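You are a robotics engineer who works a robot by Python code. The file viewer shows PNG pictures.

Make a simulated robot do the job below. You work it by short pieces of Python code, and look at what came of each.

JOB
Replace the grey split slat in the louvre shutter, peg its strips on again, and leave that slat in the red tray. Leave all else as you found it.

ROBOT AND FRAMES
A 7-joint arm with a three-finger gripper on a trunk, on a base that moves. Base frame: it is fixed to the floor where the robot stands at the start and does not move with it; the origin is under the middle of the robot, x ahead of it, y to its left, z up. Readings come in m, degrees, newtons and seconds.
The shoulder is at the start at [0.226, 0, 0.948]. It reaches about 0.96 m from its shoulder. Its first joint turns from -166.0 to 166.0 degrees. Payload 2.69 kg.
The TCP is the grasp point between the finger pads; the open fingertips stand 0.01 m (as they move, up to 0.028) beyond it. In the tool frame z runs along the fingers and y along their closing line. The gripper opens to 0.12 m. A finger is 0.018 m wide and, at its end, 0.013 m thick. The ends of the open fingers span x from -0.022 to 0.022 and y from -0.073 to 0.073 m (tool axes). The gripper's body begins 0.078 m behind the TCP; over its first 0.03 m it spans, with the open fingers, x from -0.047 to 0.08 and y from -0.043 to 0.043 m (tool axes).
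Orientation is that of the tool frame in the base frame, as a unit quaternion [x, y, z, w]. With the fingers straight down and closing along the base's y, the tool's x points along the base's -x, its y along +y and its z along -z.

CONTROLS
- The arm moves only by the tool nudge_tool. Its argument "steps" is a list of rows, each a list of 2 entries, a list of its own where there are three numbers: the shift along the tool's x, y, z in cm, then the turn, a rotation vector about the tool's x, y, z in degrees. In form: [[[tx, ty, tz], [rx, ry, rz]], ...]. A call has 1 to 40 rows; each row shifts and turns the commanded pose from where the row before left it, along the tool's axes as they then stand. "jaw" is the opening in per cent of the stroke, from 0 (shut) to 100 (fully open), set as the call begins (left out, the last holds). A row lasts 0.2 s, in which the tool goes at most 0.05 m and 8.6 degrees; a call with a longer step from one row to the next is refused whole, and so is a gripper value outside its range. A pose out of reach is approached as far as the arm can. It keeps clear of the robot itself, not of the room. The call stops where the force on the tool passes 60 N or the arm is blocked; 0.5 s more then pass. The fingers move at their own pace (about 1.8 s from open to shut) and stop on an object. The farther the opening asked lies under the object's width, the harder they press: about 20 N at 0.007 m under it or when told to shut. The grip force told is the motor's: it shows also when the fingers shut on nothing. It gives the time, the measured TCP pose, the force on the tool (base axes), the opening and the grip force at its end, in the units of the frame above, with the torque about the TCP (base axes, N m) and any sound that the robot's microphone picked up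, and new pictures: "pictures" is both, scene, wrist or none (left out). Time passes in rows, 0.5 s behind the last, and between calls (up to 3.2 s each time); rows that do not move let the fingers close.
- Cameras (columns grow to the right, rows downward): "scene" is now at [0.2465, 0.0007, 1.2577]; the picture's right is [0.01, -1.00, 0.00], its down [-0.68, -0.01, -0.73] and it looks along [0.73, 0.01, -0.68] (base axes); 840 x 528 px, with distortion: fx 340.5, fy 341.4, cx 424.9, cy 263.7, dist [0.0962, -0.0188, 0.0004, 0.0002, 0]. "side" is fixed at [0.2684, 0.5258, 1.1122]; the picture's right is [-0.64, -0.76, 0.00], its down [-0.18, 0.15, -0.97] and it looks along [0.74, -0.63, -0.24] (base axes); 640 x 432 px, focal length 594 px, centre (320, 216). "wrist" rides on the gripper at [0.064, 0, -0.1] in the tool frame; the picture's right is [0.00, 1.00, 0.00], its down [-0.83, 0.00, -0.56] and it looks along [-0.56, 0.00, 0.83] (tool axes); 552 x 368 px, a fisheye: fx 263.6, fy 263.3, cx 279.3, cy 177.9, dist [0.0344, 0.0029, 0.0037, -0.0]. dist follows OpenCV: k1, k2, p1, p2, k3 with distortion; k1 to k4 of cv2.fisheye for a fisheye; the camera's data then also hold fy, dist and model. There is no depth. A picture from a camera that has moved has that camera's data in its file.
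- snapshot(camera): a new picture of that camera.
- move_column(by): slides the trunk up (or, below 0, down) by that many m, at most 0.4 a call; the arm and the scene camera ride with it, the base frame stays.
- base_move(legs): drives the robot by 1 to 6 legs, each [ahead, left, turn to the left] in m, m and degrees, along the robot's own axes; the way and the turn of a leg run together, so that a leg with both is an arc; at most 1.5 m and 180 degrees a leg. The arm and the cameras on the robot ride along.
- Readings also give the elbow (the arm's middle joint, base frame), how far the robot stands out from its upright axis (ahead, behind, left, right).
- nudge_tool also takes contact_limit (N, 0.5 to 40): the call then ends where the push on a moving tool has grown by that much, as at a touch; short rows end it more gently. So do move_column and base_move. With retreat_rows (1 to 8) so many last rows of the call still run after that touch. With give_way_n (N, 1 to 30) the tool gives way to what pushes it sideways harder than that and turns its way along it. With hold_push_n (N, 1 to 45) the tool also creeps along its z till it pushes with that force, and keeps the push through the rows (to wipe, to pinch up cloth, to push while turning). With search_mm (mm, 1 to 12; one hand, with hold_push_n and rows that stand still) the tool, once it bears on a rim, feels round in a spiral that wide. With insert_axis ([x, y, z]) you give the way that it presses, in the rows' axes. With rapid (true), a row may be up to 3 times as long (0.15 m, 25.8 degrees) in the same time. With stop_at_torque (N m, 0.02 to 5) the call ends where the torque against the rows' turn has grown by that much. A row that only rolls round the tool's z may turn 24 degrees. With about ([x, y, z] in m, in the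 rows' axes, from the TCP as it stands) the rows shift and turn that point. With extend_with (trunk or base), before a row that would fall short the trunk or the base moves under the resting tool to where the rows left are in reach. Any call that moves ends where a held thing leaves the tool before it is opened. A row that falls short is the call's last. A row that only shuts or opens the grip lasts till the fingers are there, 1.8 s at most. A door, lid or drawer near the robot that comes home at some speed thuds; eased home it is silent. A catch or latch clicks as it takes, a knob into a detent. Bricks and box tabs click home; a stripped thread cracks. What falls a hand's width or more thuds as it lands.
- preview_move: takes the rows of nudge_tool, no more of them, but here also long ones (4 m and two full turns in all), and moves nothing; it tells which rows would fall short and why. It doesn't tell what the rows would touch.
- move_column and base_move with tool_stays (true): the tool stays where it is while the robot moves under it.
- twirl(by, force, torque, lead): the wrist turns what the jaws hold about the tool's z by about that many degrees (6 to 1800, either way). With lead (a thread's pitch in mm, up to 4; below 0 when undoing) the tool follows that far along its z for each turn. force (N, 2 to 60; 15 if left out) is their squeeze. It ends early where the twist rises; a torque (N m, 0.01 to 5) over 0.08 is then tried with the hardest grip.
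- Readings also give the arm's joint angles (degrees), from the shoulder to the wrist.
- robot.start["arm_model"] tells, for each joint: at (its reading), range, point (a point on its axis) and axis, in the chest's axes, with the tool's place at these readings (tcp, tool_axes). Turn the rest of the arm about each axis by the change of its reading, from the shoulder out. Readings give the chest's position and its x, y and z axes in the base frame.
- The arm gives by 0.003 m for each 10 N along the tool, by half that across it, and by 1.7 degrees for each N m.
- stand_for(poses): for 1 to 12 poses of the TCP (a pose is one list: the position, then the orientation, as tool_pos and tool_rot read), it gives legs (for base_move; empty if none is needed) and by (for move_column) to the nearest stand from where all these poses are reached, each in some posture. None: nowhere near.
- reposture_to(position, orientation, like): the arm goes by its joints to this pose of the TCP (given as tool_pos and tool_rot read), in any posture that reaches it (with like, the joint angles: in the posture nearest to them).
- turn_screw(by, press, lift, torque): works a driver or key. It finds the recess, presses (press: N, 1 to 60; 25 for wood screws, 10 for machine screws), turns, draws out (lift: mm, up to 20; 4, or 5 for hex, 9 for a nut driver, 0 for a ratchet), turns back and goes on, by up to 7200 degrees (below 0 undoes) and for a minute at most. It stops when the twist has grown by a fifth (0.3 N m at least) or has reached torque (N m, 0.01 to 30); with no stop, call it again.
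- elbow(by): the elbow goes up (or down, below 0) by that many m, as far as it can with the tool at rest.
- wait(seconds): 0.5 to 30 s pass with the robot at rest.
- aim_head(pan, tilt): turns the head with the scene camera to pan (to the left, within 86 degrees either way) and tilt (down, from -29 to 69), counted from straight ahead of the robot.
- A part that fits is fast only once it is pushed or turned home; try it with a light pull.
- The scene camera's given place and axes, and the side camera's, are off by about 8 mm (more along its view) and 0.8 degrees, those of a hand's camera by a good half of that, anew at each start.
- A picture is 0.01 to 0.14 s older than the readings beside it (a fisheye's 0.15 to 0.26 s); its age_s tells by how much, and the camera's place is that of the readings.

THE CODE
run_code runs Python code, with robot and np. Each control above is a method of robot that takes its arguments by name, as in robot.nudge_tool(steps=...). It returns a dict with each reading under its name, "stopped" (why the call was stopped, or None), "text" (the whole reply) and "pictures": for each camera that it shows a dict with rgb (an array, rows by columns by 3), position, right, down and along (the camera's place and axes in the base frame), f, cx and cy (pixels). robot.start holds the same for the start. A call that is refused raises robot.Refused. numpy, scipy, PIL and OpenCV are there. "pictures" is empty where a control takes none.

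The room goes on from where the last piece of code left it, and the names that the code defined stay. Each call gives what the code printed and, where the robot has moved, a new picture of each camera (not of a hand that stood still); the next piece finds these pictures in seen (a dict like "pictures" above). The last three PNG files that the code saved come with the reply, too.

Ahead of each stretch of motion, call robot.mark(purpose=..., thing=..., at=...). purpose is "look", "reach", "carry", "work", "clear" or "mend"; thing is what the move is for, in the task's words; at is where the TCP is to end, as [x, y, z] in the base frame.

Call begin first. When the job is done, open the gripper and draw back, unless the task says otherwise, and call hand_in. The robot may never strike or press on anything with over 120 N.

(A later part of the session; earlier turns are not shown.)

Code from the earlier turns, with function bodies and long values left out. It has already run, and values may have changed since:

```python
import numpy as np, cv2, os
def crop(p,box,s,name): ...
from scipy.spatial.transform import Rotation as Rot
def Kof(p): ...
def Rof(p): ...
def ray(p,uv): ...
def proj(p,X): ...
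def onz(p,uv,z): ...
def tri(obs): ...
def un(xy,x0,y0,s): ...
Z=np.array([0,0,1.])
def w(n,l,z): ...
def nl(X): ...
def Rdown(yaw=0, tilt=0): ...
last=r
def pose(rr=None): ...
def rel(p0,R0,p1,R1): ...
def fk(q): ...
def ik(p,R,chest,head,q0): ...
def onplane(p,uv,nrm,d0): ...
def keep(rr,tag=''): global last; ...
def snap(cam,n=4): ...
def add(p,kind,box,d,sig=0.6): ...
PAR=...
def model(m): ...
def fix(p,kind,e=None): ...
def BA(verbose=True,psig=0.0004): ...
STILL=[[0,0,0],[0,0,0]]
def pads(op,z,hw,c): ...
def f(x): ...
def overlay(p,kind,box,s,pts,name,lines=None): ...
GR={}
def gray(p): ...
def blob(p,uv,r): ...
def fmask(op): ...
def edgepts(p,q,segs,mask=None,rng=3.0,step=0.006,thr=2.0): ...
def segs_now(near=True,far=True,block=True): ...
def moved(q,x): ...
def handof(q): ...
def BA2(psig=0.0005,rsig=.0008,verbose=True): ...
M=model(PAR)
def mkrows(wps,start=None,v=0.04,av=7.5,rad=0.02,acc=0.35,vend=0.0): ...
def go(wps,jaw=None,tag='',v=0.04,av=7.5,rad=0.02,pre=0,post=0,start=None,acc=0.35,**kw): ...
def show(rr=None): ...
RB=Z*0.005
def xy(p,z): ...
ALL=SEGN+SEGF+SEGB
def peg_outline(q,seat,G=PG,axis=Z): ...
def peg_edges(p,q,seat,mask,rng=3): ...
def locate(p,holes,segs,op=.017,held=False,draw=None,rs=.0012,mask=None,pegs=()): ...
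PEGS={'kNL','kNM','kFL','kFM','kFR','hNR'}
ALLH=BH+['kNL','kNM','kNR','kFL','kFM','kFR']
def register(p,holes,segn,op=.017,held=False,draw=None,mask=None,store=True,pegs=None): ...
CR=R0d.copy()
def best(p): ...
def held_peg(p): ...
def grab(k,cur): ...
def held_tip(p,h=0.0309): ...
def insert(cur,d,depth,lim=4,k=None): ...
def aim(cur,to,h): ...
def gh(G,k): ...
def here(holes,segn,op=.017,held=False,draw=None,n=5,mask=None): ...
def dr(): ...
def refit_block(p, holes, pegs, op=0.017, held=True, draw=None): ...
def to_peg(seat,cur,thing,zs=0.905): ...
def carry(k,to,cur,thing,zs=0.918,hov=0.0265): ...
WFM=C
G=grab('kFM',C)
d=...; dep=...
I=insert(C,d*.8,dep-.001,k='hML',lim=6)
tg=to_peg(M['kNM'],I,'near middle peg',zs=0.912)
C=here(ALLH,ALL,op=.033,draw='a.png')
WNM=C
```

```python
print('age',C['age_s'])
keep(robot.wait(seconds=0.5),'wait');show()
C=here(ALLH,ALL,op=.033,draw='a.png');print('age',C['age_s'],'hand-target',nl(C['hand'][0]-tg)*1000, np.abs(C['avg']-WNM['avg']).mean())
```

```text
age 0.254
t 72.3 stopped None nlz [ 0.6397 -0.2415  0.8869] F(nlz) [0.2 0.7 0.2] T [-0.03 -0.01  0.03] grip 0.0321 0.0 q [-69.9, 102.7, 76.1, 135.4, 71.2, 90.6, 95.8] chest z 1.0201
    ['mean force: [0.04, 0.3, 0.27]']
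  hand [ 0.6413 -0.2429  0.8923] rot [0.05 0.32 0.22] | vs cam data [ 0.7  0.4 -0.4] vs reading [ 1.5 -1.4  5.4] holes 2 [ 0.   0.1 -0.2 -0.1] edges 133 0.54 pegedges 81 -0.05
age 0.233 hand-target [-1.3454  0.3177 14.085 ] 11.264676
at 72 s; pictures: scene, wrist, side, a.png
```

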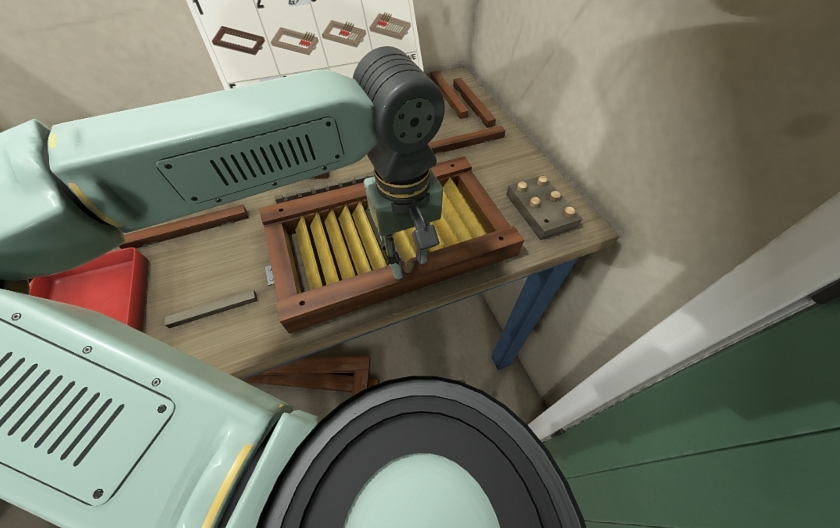

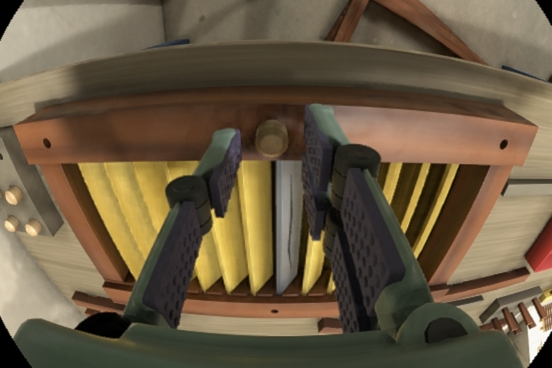

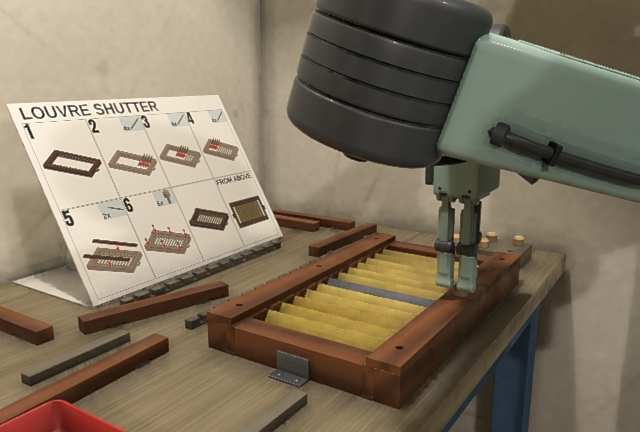

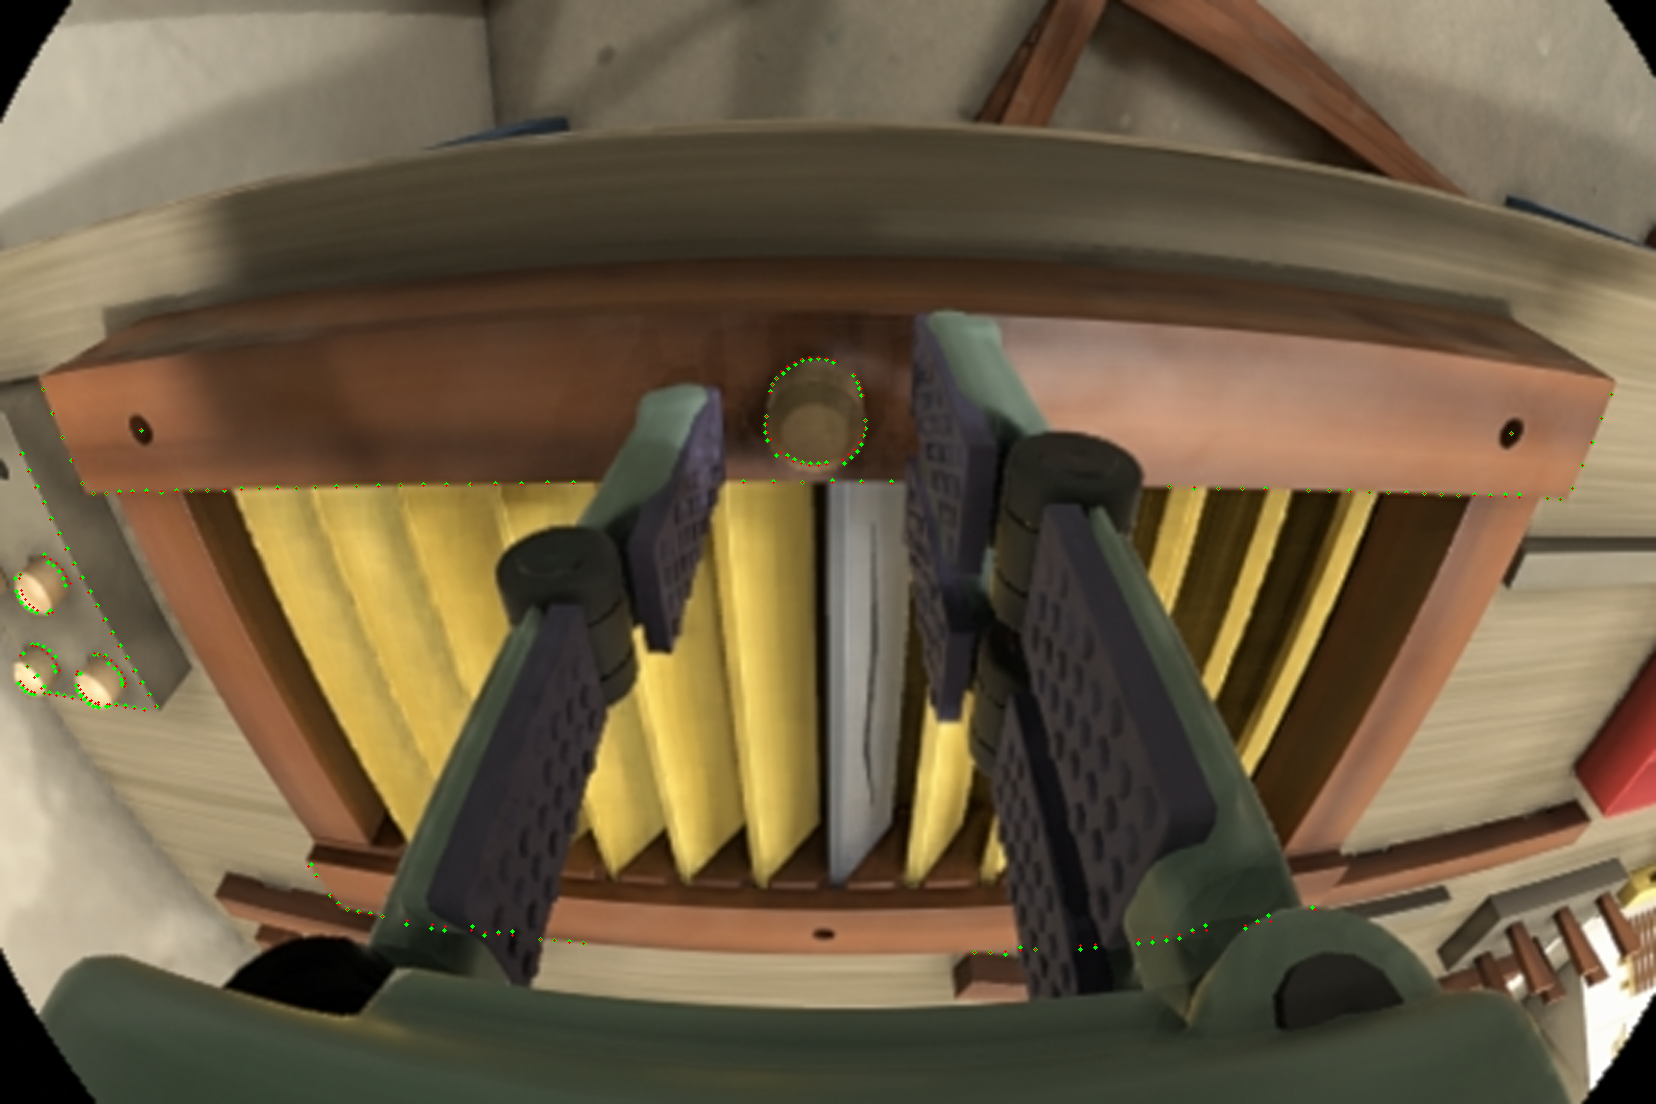

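```python
WNM=C
def fmask(op):
    m=np.zeros((368,552),np.uint8);d=int((op-.017)*1000)
    for pl in [[(222-d,122),(262-d,122),(262-d,170),(250-d,222),(238-d,245),(192,335),(118,335),(178-d,205),(180-d,175),(208-d,168)],[(283+d,98),(322+d,98),(340+d,138),(364+d,150),(440,300),(490,320),(490,340),(325,340),(300+d,262),(283+d,235)],[(0,312),(130,305),(200,326),(380,326),(420,298),(552,310),(552,368),(0,368)]]:
        cv2.fillPoly(m,[np.array(pl)],1)
    return m
def here(holes,segn,op=.017,held=False,draw=None,n=5,mask=None,retry=True):
    p=snap('wrist',n);register(p,holes,segn,op,held,draw,mask=mask,store=False)
    dz=np.linalg.norm(p['hand'][0]-handof(fix(p,'wrist'))[0]);up=(p['hand'][0]-handof(fix(p,'wrist'))[0])[2]
    if retry and (up>.0013 or dz>.003):
        keep(robot.wait(seconds=0.5),'wait');print('  (picture lagged, waited)')
        p=snap('wrist',n);register(p,holes,segn,op,held,draw,mask=mask,store=False)
    last['pic']=p;return p
def carry(k,to,cur,thing,zs=0.918,hov=0.0265):
    st=best(cur);tg=M[to]-w(cur['peg'][0],cur['peg'][1],0)+Z*0.0309
    robot.mark(purpose='carry',thing=thing,at=list(tg-RB))
    go([(st[0]+Z*.008,CR),(xy(st[0],max(zs,st[0][2]+.045)),CR),(xy(tg,max(zs,tg[2]+.046)),CR),(tg+Z*hov,CR)],start=st,rad=[0,.02,.018],v=[.005,.025,.045,.015],tag='carry '+thing,post=2)
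    p=here([h for h in ALLH if h!=to],ALL,held=True);p['peg']=held_peg(p)
    return p
G=grab('kNM',C);GR['NM']=G
if abs(last['grip_width']-.0175)<.0015:
    C=carry('kNM','hNL',G,'near middle peg',zs=.923);crop(C,(200,60,360,220),6,'b.png');d,dep=aim(C,'hNL',gh(G,'kNM'));print(C['age_s'])
```

```text
t 73.6 stopped None nlz [ 0.6422 -0.2438  0.8735] F(nlz) [0.2 0.2 0.3] T [-0.03 -0.01  0.01] grip 0.0321 0.0 q [-69.5, 101.8, 78.4, 135.8, 73.4, 89.6, 95.5] chest z 1.0201
    rows 5 rot err [ 0.02  0.11 -0.06]
t 74.4 stopped None nlz [ 0.6423 -0.2433  0.8735] F(nlz) [0.3 1.7 0.2] T [ 0.04  0.04 -0.05] grip 0.017 19.5 q [-69.5, 101.8, 78.4, 135.8, 73.4, 89.6, 95.5] chest z 1.0201
    ['mean force: [0.02, 1.12, 0.16]']
  hand [ 0.6425 -0.2436  0.8779] rot [0.01 0.29 0.16] | vs cam data [0.2 0.2 0.2] vs reading [ 0.3 -0.3  4.4] holes 3 [ 0.  -0.1 -0.1 -0.1 -0.   0.1] edges 86 0.33 pegedges 29 -0.25
  hand-seat [ 0.5397 -0.4247 30.5867] peg in hand [0.0802 0.6122]
t 77.7 stopped None nlz [ 0.6568 -0.5218  0.879 ] F(nlz) [-0.2  0.5 -1.1] T [0.   0.01 0.  ] grip 0.017 20.1 q [-20.4, 107.4, 90.2, 102.2, 72.9, 86.3, 81.6] chest z 1.0199
    ['mean force: [0.42, 0.54, -0.61]', 'heard: pop']
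    rows 16 rot err [ 0.02  0.11 -0.06]
  hand [ 0.6597 -0.5221  0.8856] rot [-0.09  0.35  0.15] | vs cam data [1.5 0.2 1.8] vs reading [ 2.9 -0.3  6.6] holes 2 [0.1 0.1 0.1 0.1] edges 83 0.36 pegedges 78 -0.29
  (picture lagged, waited)
  hand [ 0.6595 -0.5222  0.885 ] rot [-0.07  0.39  0.17] | vs cam data [1.2 0.  1. ] vs reading [ 2.7 -0.5  5.7] holes 2 [0.1 0.  0.1 0.1] edges 83 0.4 pegedges 79 -0.21
  head [0.2881 0.1919] tip [-0.0377  0.9705] correction [-0.4109  0.9661] height 25.05276272138785
0.227
at 78 s; pictures: scene, wrist, side, b.png
```

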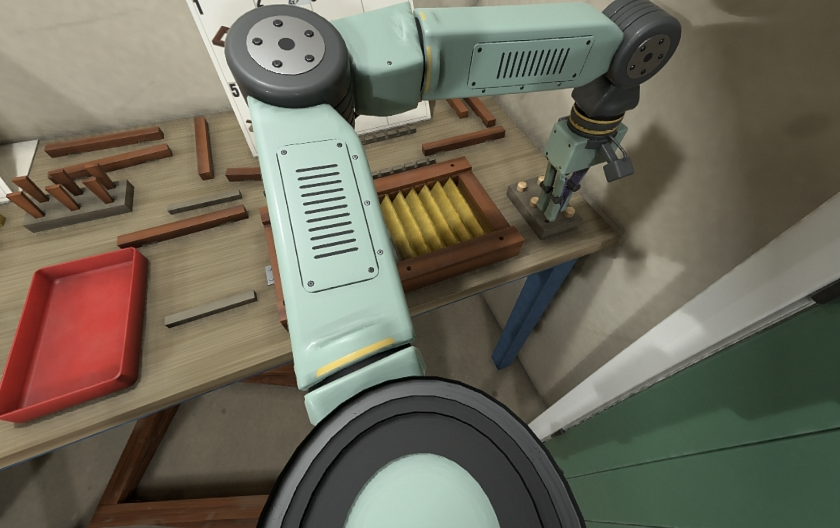

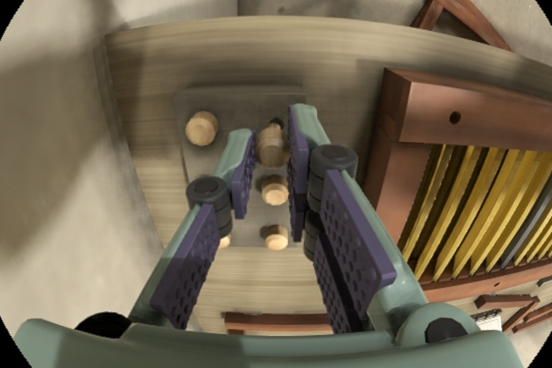

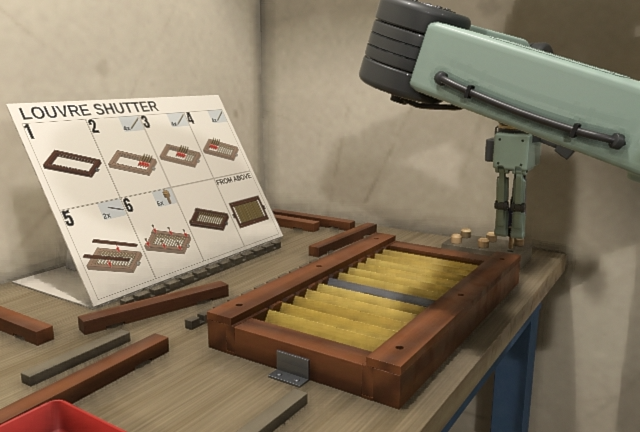

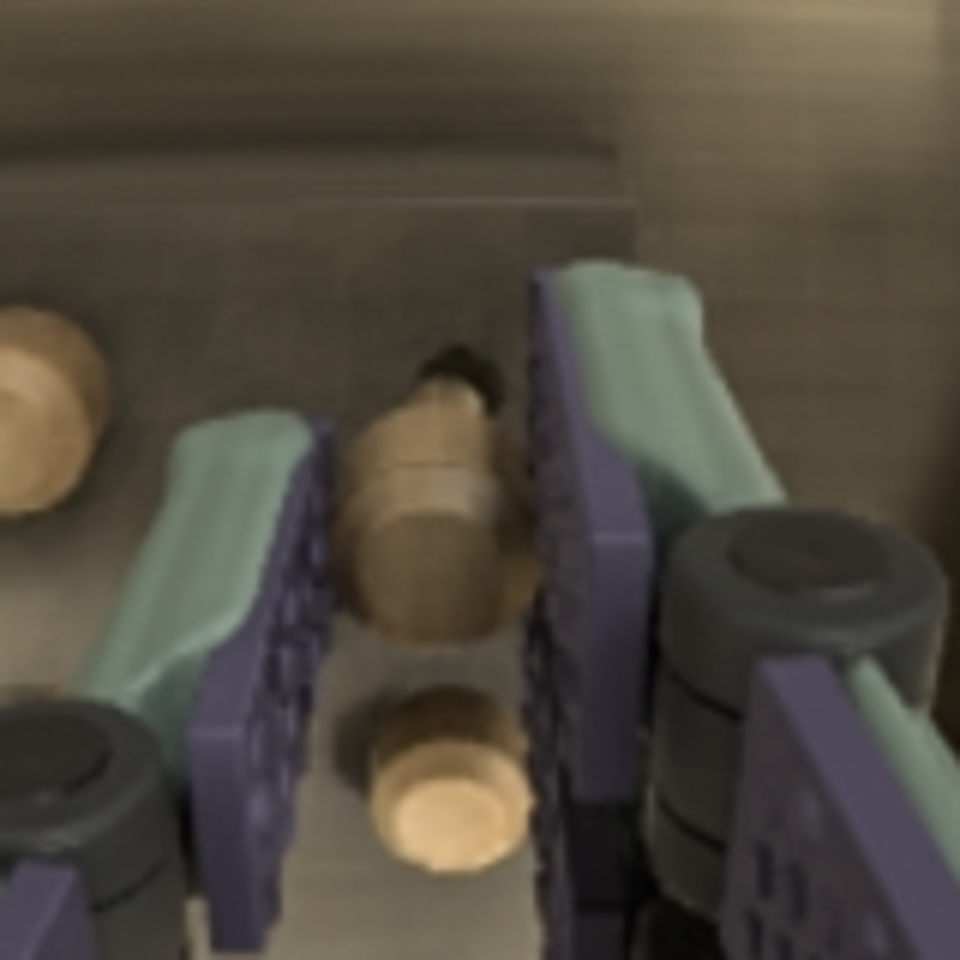

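```python
I=insert(C,d*.9,dep-.001,k='hNL',lim=6)
Sn=snap('scene',6);Dn=snap('side',6)
crop(Sn,(0,110,350,430),4,'a.png');crop(Dn,(0,270,330,432),5,'b.png')
```

```text
t 80.1 stopped None nlz [ 0.6585 -0.5203  0.8568] F(nlz) [ 0.1 -1.2 -0.8] T [-0.01  0.03  0.02] grip 0.017 19.6 q [-20.6, 105.8, 92.1, 103.3, 75.0, 84.5, 81.2] chest z 1.0199
    rows 8 rot err [ 0.02  0.11 -0.06]
  hand [ 0.6602 -0.5202  0.8626] rot [-0.08  0.41  0.18] | vs cam data [1.3 1.1 1.3] vs reading [1.7 0.1 5.8] holes 2 [-0.   0.   0.1  0.1] edges 63 0.43 pegedges 92 -0.34
  hand-seat [ 1.0261  0.3348 33.384 ] peg in hand [0.6015 0.2691]
at 80 s; pictures: scene, wrist, side, a.png, b.png
```

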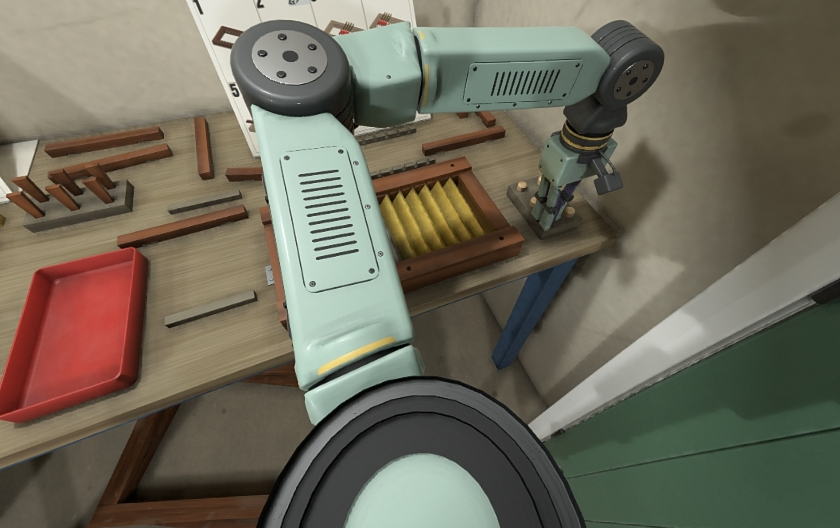

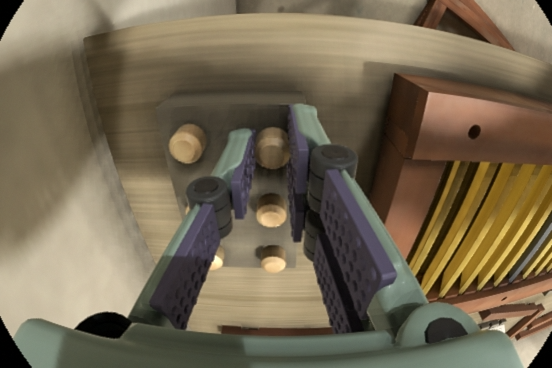

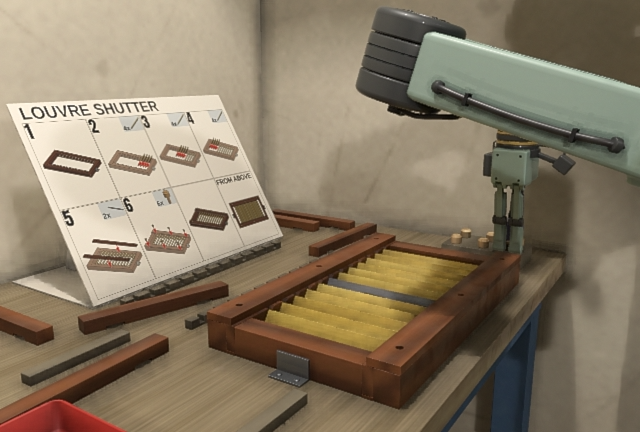

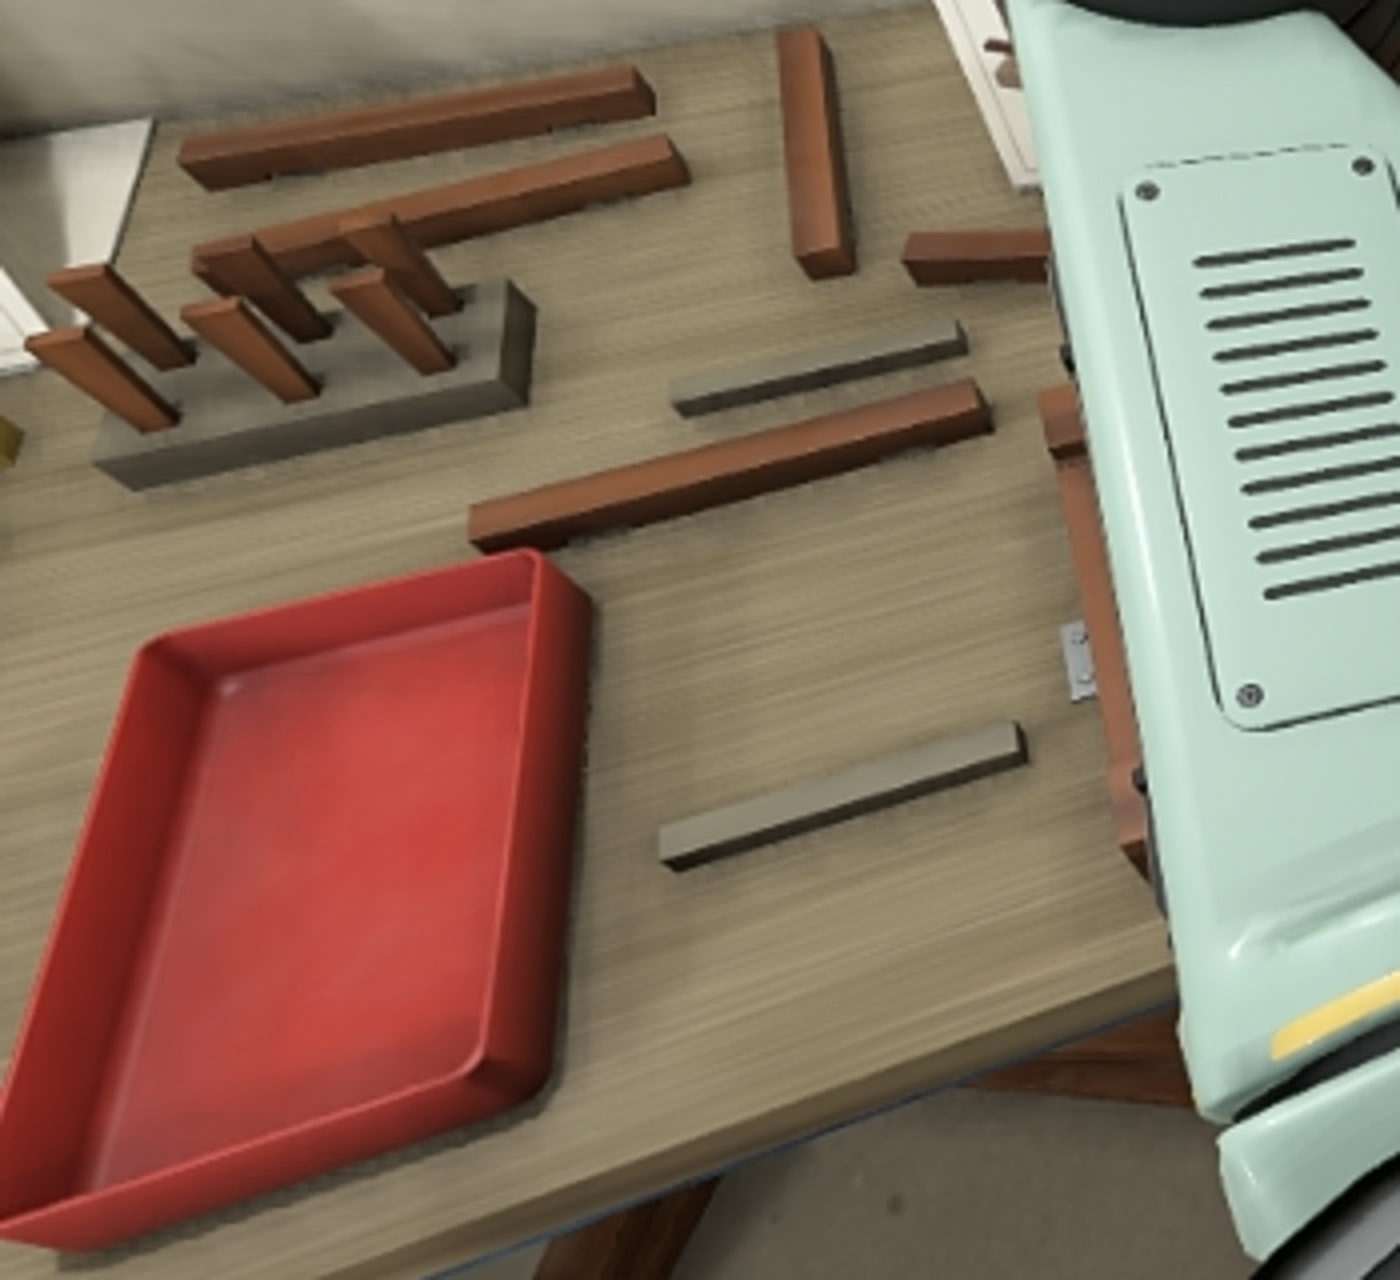

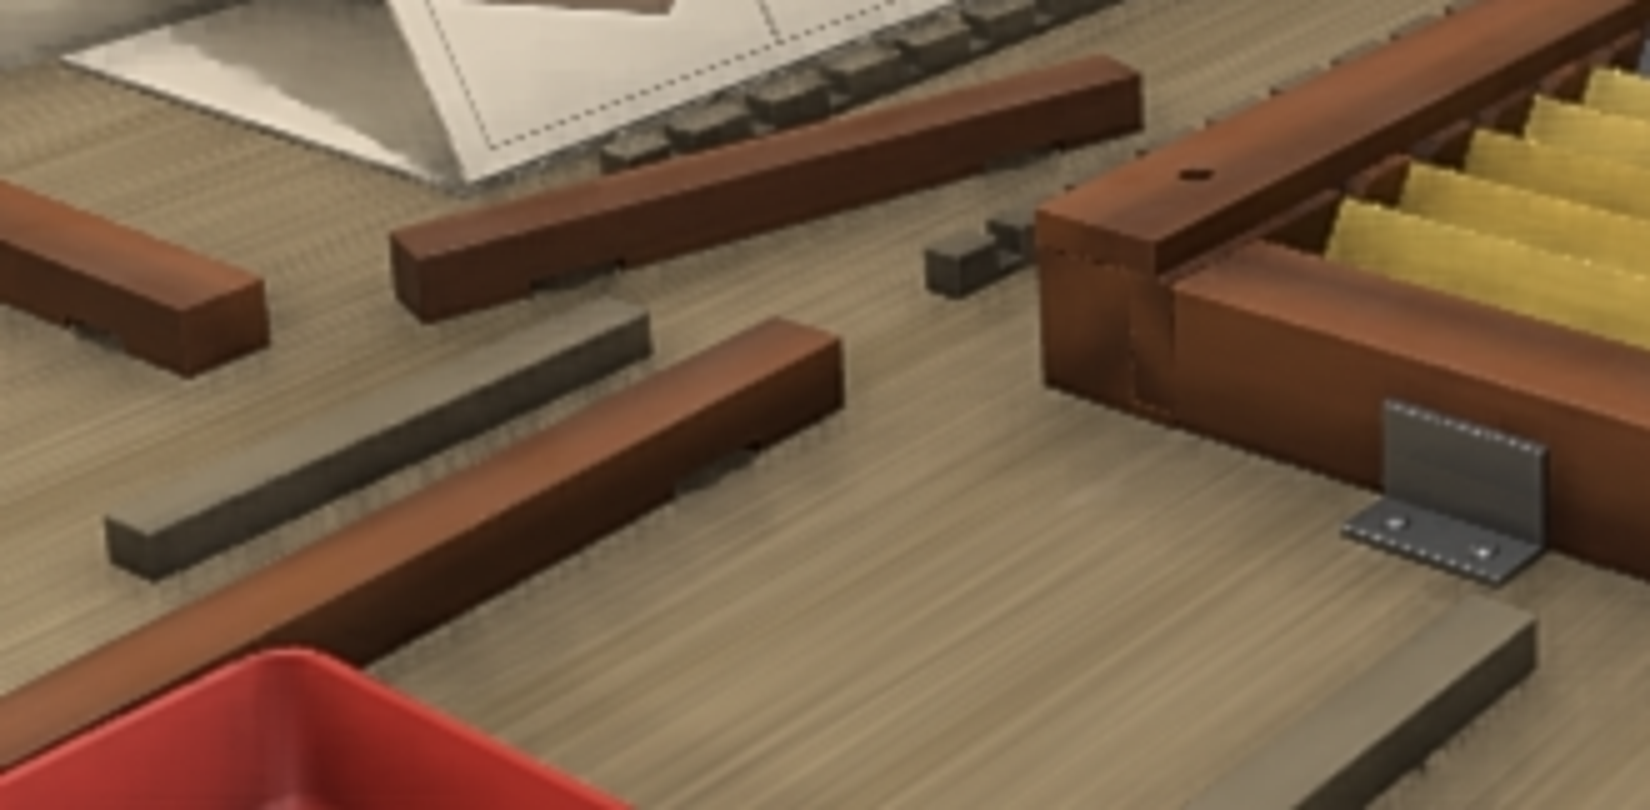

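```python
qs=fix(Sn,'scene');qd=fix(Dn,'side');zt=PAR['zt']
a=lambda x,y:un((x,y),0,110,4);b=lambda x,y:un((x,y),0,270,5)
for n_,u,v in [('nearbar R top',a(1024,742),b(1537,617)),('nearbar R bot',a(1028,761),b(1537,668)),('farbar L top',a(673,403),b(147,533)),('farbar R top',a(961,335),b(650,313)),('farbar R bot',a(968,352),b(651,352)),('stick R top',a(982,400),b(842,340)),('stick R bot',a(995,430),b(845,405)),('stick R top far',a(972,379),b(780,317)),('stick2 top',a(903,259),b(414,258)),('stick3',a(841,246),b(265,281)),('tray corner',a(535,551),b(290,650))]:
    X,e=tri([(qs,u),(qd,v)]);print(n_,nl(X),np.round(e,1).tolist())
print('nearbar L',nl(onz(qs,a(661,864),zt+.01)),nl(onz(qs,a(658,828),zt+.01)),'stick L',nl(onz(qs,a(469,537),zt+.016)),nl(onz(qs,a(469,506),zt+.016)))
print('tray rim',nl(onz(qs,[a(535,551),a(145,645),a(478,1070),a(-25,1230)],zt+.037)),'floor',nl(onz(qs,[a(225,688),a(530,1100)],zt+.002)))
# slats from the picture over the far middle peg
q=WFM['q']
for z in (0.835,0.837):
    print(z,nl(onz(q,un([(824,200),(850,200),(686,200),(972,200),(1000,200),(1108,200),(1135,200)],0,0,3),z))[:,1]-nl(M['kFM'])[1])
crop(WFM,(210,0,390,120),9,'a.png');crop(WNM,(210,150,340,320),8,'b.png')
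```

```text
nearbar R top [ 0.704  -0.0025  0.8141] [[0.3, 0.6], [-0.8, -0.9]]
nearbar R bot [0.7018 0.     0.8048] [[0.1, 0.3], [-0.4, -0.4]]
farbar L top [0.9518 0.123  0.815 ] [[0.0, 0.0], [-0.0, -0.1]]
farbar R top [ 0.953  -0.0015  0.8149] [[0.3, 0.5], [-0.6, -0.7]]
farbar R bot [ 0.9519 -0.0003  0.8054] [[0.2, 0.3], [-0.3, -0.4]]
stick R top [ 0.8968 -0.0081  0.8204] [[0.6, 0.9], [-1.0, -1.3]]
stick R bot [ 0.8942 -0.0064  0.8048] [[0.2, 0.3], [-0.3, -0.4]]
stick R top far [ 0.9124 -0.0053  0.8221] [[0.2, 0.3], [-0.3, -0.4]]
stick2 top [1.0124 0.0177 0.8211] [[0.1, 0.2], [-0.2, -0.2]]
stick3 [1.0313 0.0446 0.8212] [[0.4, 0.5], [-0.5, -0.7]]
tray corner [0.8507 0.157  0.8392] [[0.3, 0.4], [-0.5, -0.6]]
nearbar L [0.7002 0.1237 0.8148] [0.7168 0.1251 0.8148] stick L [0.8893 0.1941 0.8208] [0.908  0.1955 0.8208]
tray rim [[0.8488 0.1558 0.8418]
 [0.8489 0.279  0.8418]
 [0.6242 0.1566 0.8418]
 [0.6274 0.2792 0.8418]] floor [[0.8525 0.2808 0.8068]
 [0.6275 0.1636 0.8068]]
0.835 [ 0.0024  0.0071 -0.0231  0.0295  0.0348  0.0556  0.061 ]
0.837 [ 0.0024  0.0071 -0.0227  0.0292  0.0344  0.0549  0.0603]
at 80 s; pictures: a.png, b.png
```

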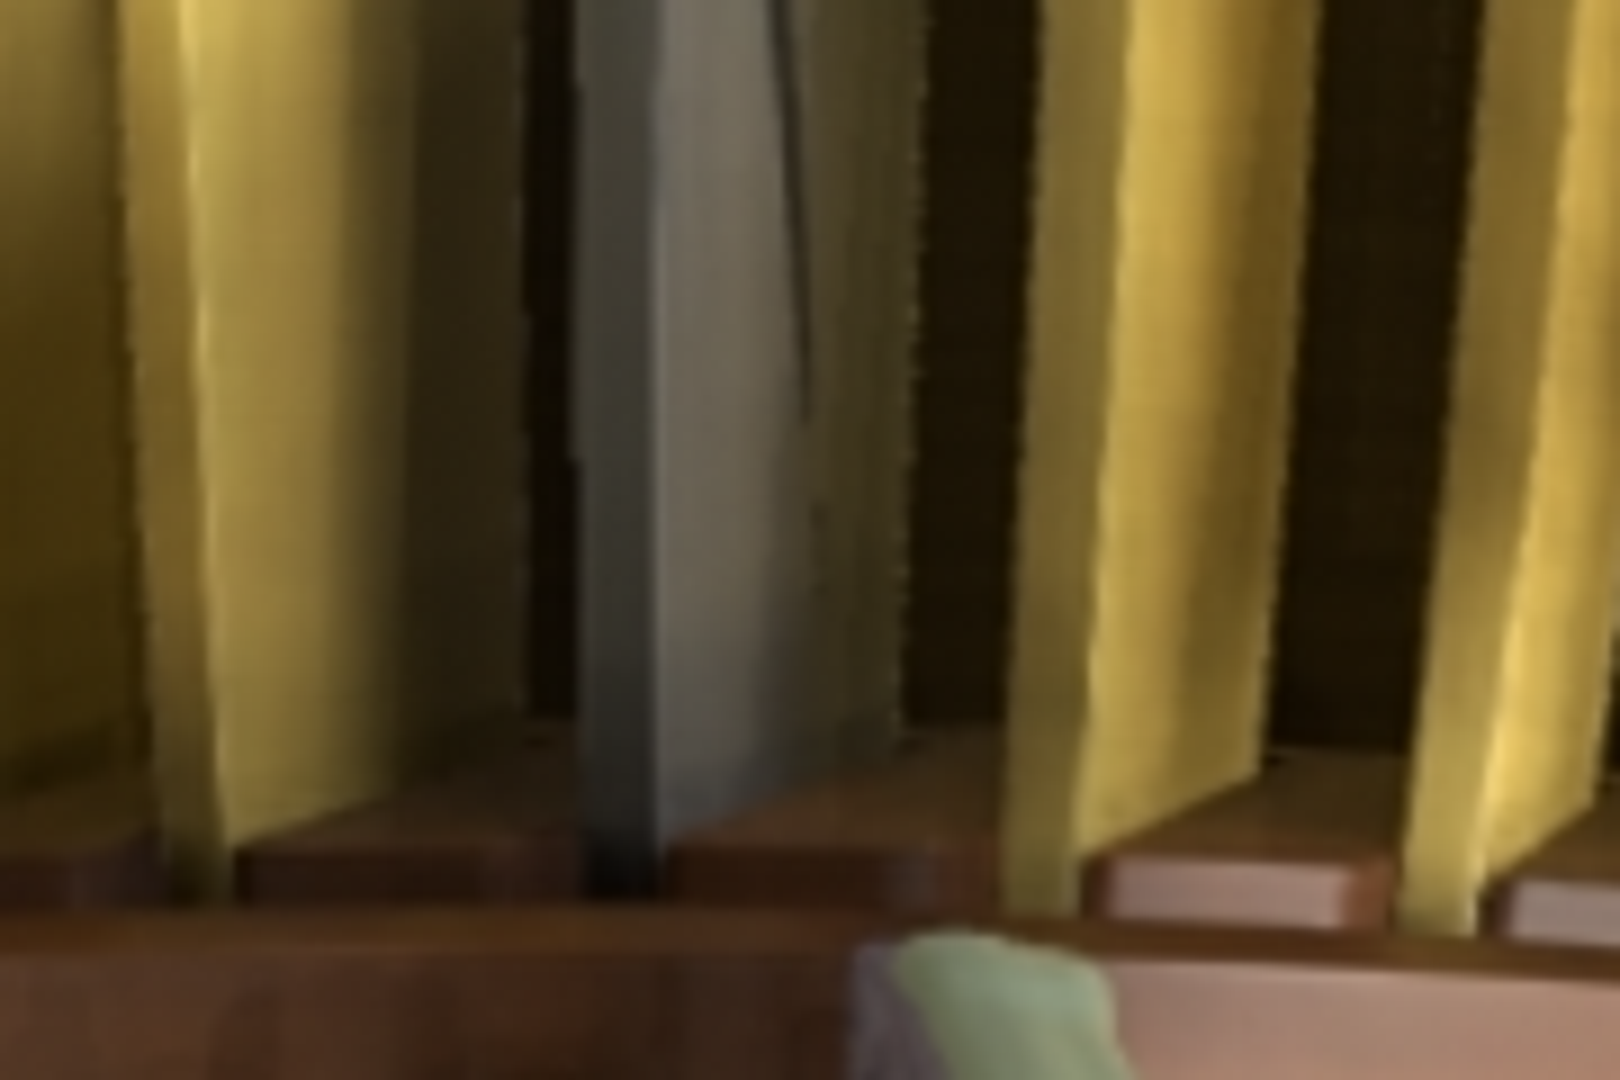

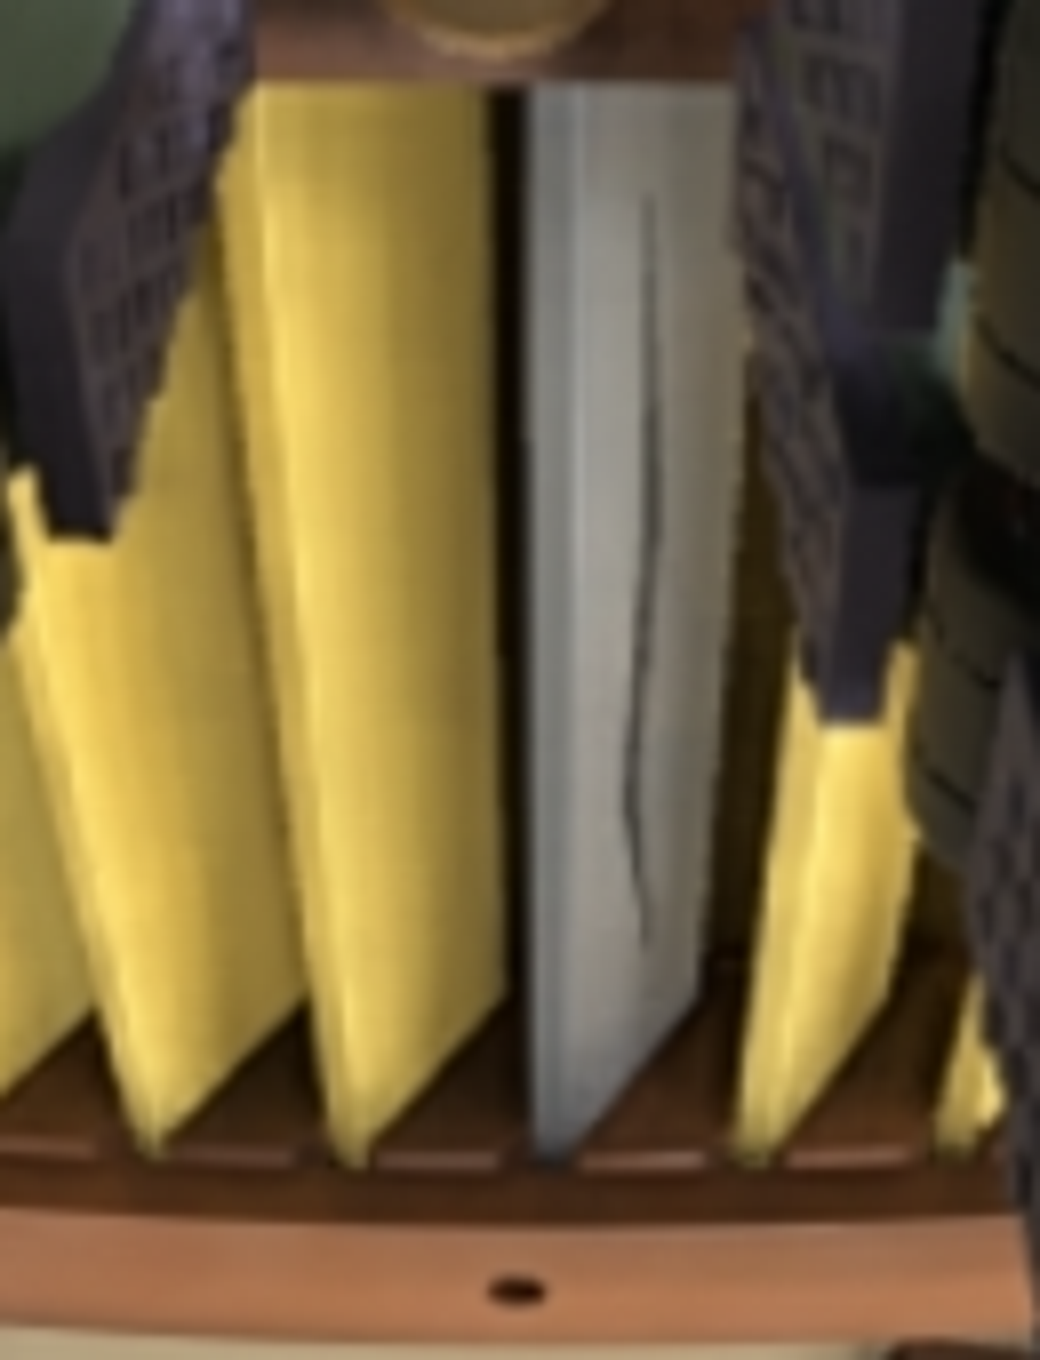

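```python
PEGS.add('hNL')
st=(xy(I['hand'][0],pose()[0][2]+.005),CR)
robot.mark(purpose='clear',thing='peg',at=list(st[0]-RB))
keep(robot.nudge_tool(steps=[STILL],jaw=27),'open')
R90=Rdown(90);tgS=M['kNM']+Z*0.0240
robot.mark(purpose='reach',thing='near strip',at=list(tgS-RB))
go([(xy(st[0],.905),CR),(xy(tgS,.905),R90),(tgS+Z*.017,R90)],start=st,rad=[.02,.012],v=[.03,.045,.015],av=8.3,tag='to near strip',post=2)
CR=R90
C=here(ALLH,ALL+[('sNLo','sNRo'),('sFLi','sFRi')],op=.033,draw='a.png');print('hand-target',nl(C['hand'][0]-tgS)*1000,'rot',nl(np.degrees(Rot.from_matrix(C['hand'][1]@R90.T).as_rotvec())))
```

```text
t 84.6 stopped None nlz [ 0.6395 -0.2436  0.8821] F(nlz) [ 0.6 -0.3  0.5] T [ 0.03 -0.02  0.02] grip 0.0318 0.0 q [-71.0, 108.7, 79.2, 135.8, 69.5, 84.1, 7.6] chest z 1.0224
    ['mean force: [-0.02, -0.04, -0.34]']
    rows 18 rot err [ 0.32 -0.05 -0.37]
  hand [ 0.6408 -0.2437  0.888 ] rot [-0.19 -0.17 90.01] | vs cam data [-0.6  1.1  0.9] vs reading [ 1.4 -0.1  5.9] holes 4 [ 0.2  0.2 -0.7  0.2  0.1  0.  -0.5 -0.8] edges 136 0.15 pegedges 0 
hand-target [-1.1647 -0.528  16.6528] rot [-0.0088 -0.2311  0.0055]
at 85 s; pictures: scene, wrist, side, a.png
```

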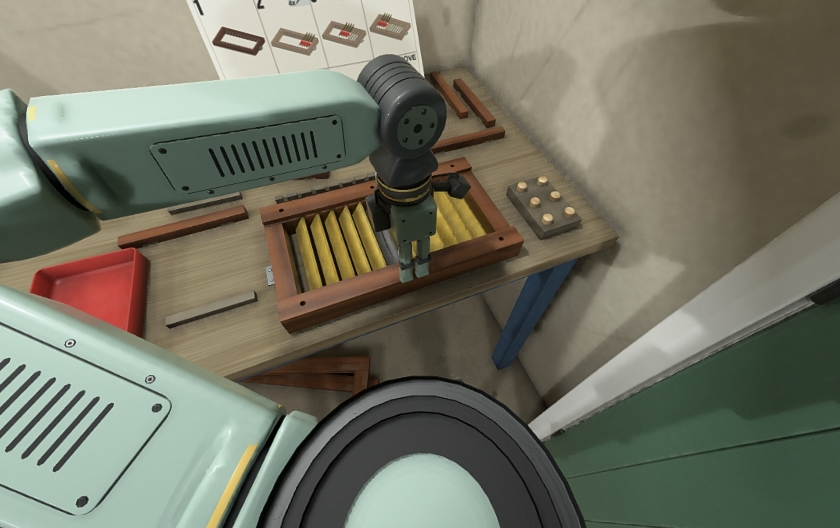

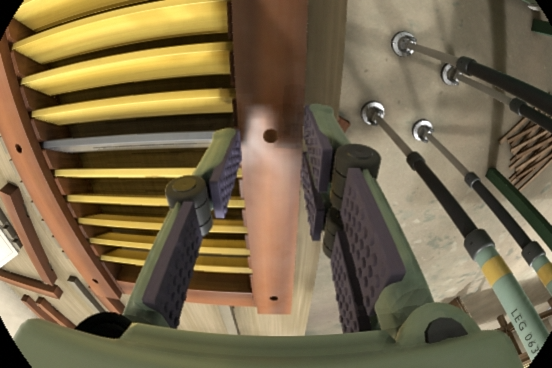

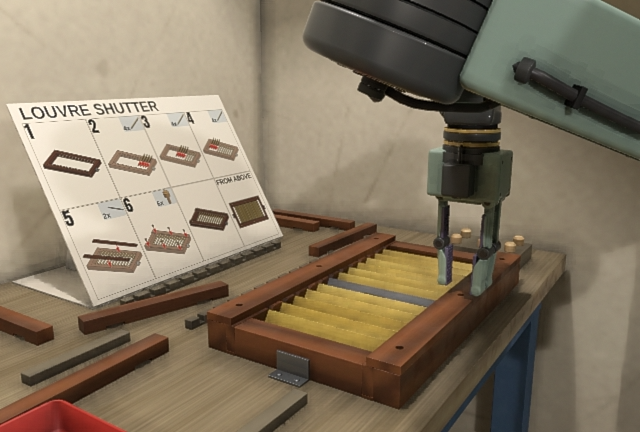

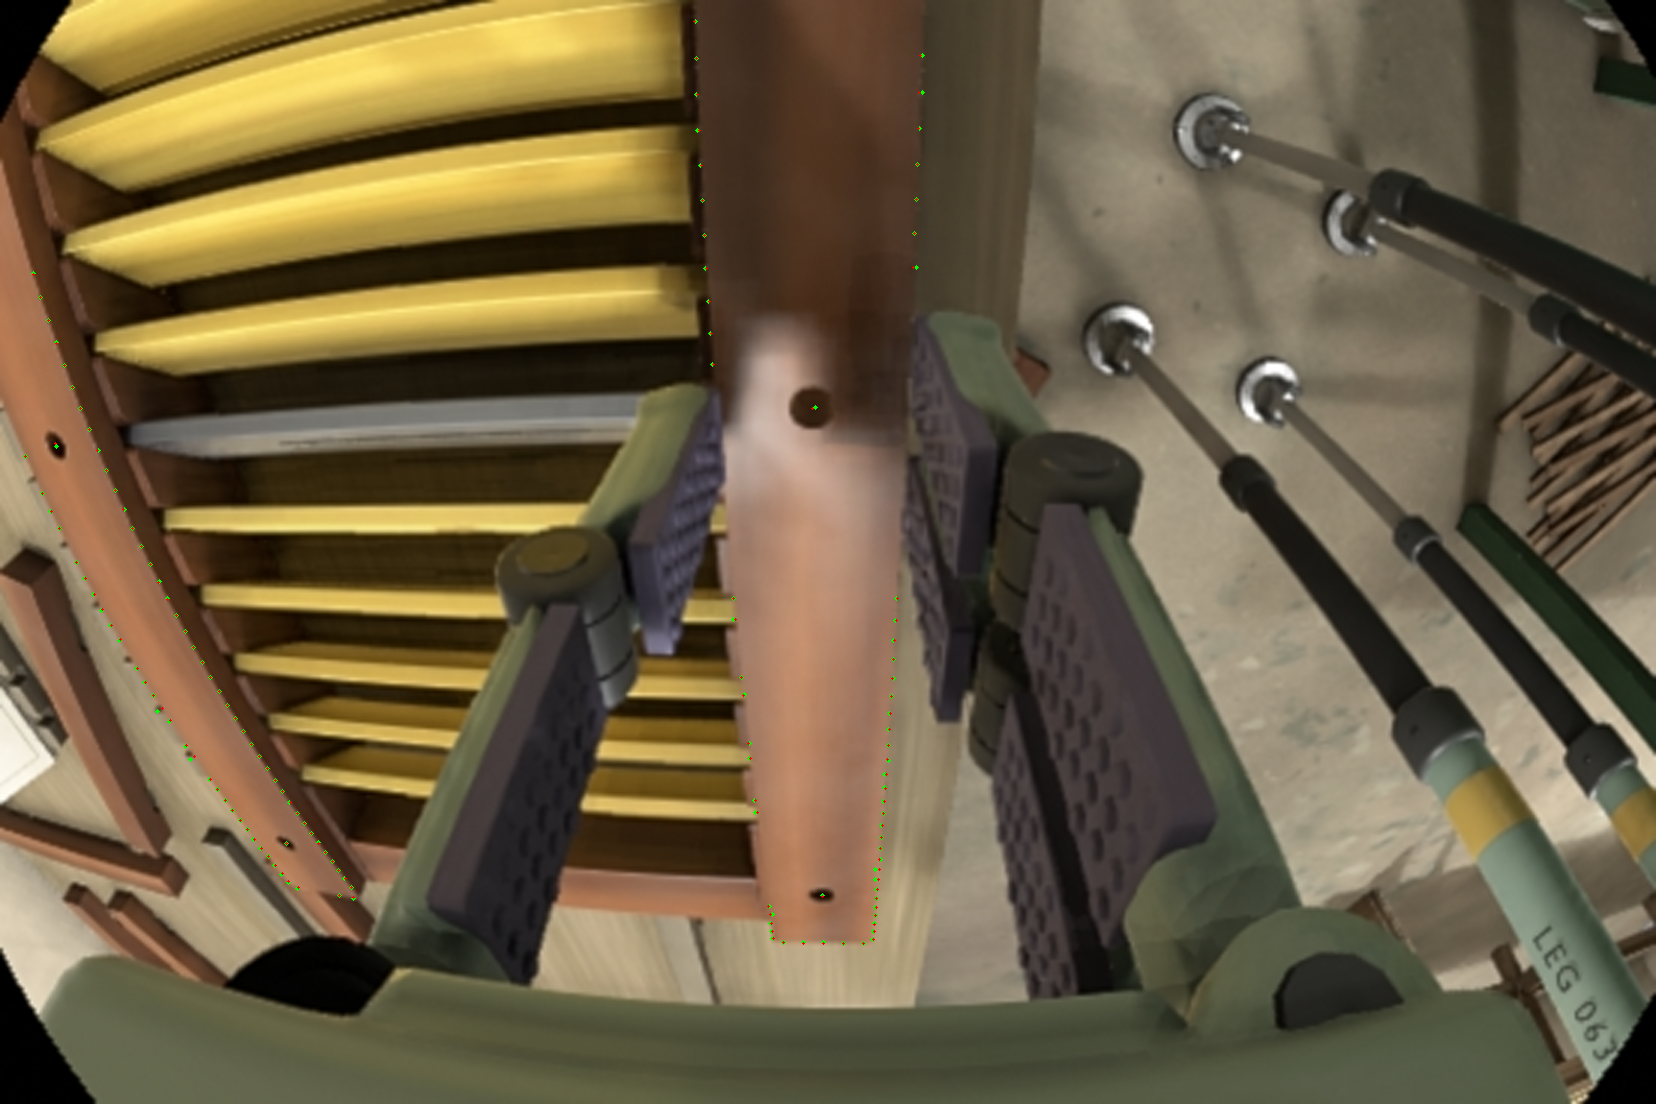

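```python
WSN=C;REFS=snap('scene',6);REFD=snap('side',6)
SEG2=ALL+[('sNLo','sNRo'),('sFLi','sFRi')]
go([(tgS+Z*.011,CR),(tgS,CR)],start=best(C),jaw=41,pre=1,rad=.003,v=.007,tag='down near strip',contact_limit=5)
if not last['stopped']:
    keep(robot.nudge_tool(steps=[STILL],jaw=0),'grip');show()
C=here(ALLH,SEG2,op=.036,draw='a.png');print('hand-target',nl(C['hand'][0]-tgS)*1000,'rot',nl(np.degrees(Rot.from_matrix(C['hand'][1]@R90.T).as_rotvec())))
Dn=snap('side');crop(Dn,(330,230,540,380),7,'b.png')
```

```text
t 86.8 stopped None nlz [ 0.6429 -0.2421  0.8674] F(nlz) [-0.2  0.1 -0.3] T [-0.03 -0.    0.01] grip 0.0491 0.0 q [-70.8, 107.9, 81.8, 136.2, 71.9, 82.8, 7.1] chest z 1.0224
    rows 7 rot err [ 0.07 -0.09  0.21]
t 87.6 stopped None nlz [ 0.6428 -0.242   0.8674] F(nlz) [0.2 0.  0.2] T [ 0.    0.01 -0.02] grip 0.0361 19.6 q [-70.8, 107.9, 81.8, 136.2, 71.8, 82.8, 7.1] chest z 1.0224
    ['mean force: [0.03, -0.18, -0.04]']
  hand [ 0.6418 -0.2427  0.8722] rot [-0.29 -0.21 90.3 ] | vs cam data [-3.   0.1 -0.2] vs reading [-1.  -0.7  4.8] holes 3 [-0.   0.1  0.5  0.  -0.2 -0.2] edges 127 0.25 pegedges 0 
hand-target [-0.2165  0.5523  0.8853] rot [-0.0505 -0.3138  0.3038]
at 88 s; pictures: scene, wrist, side, a.png, b.png
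```

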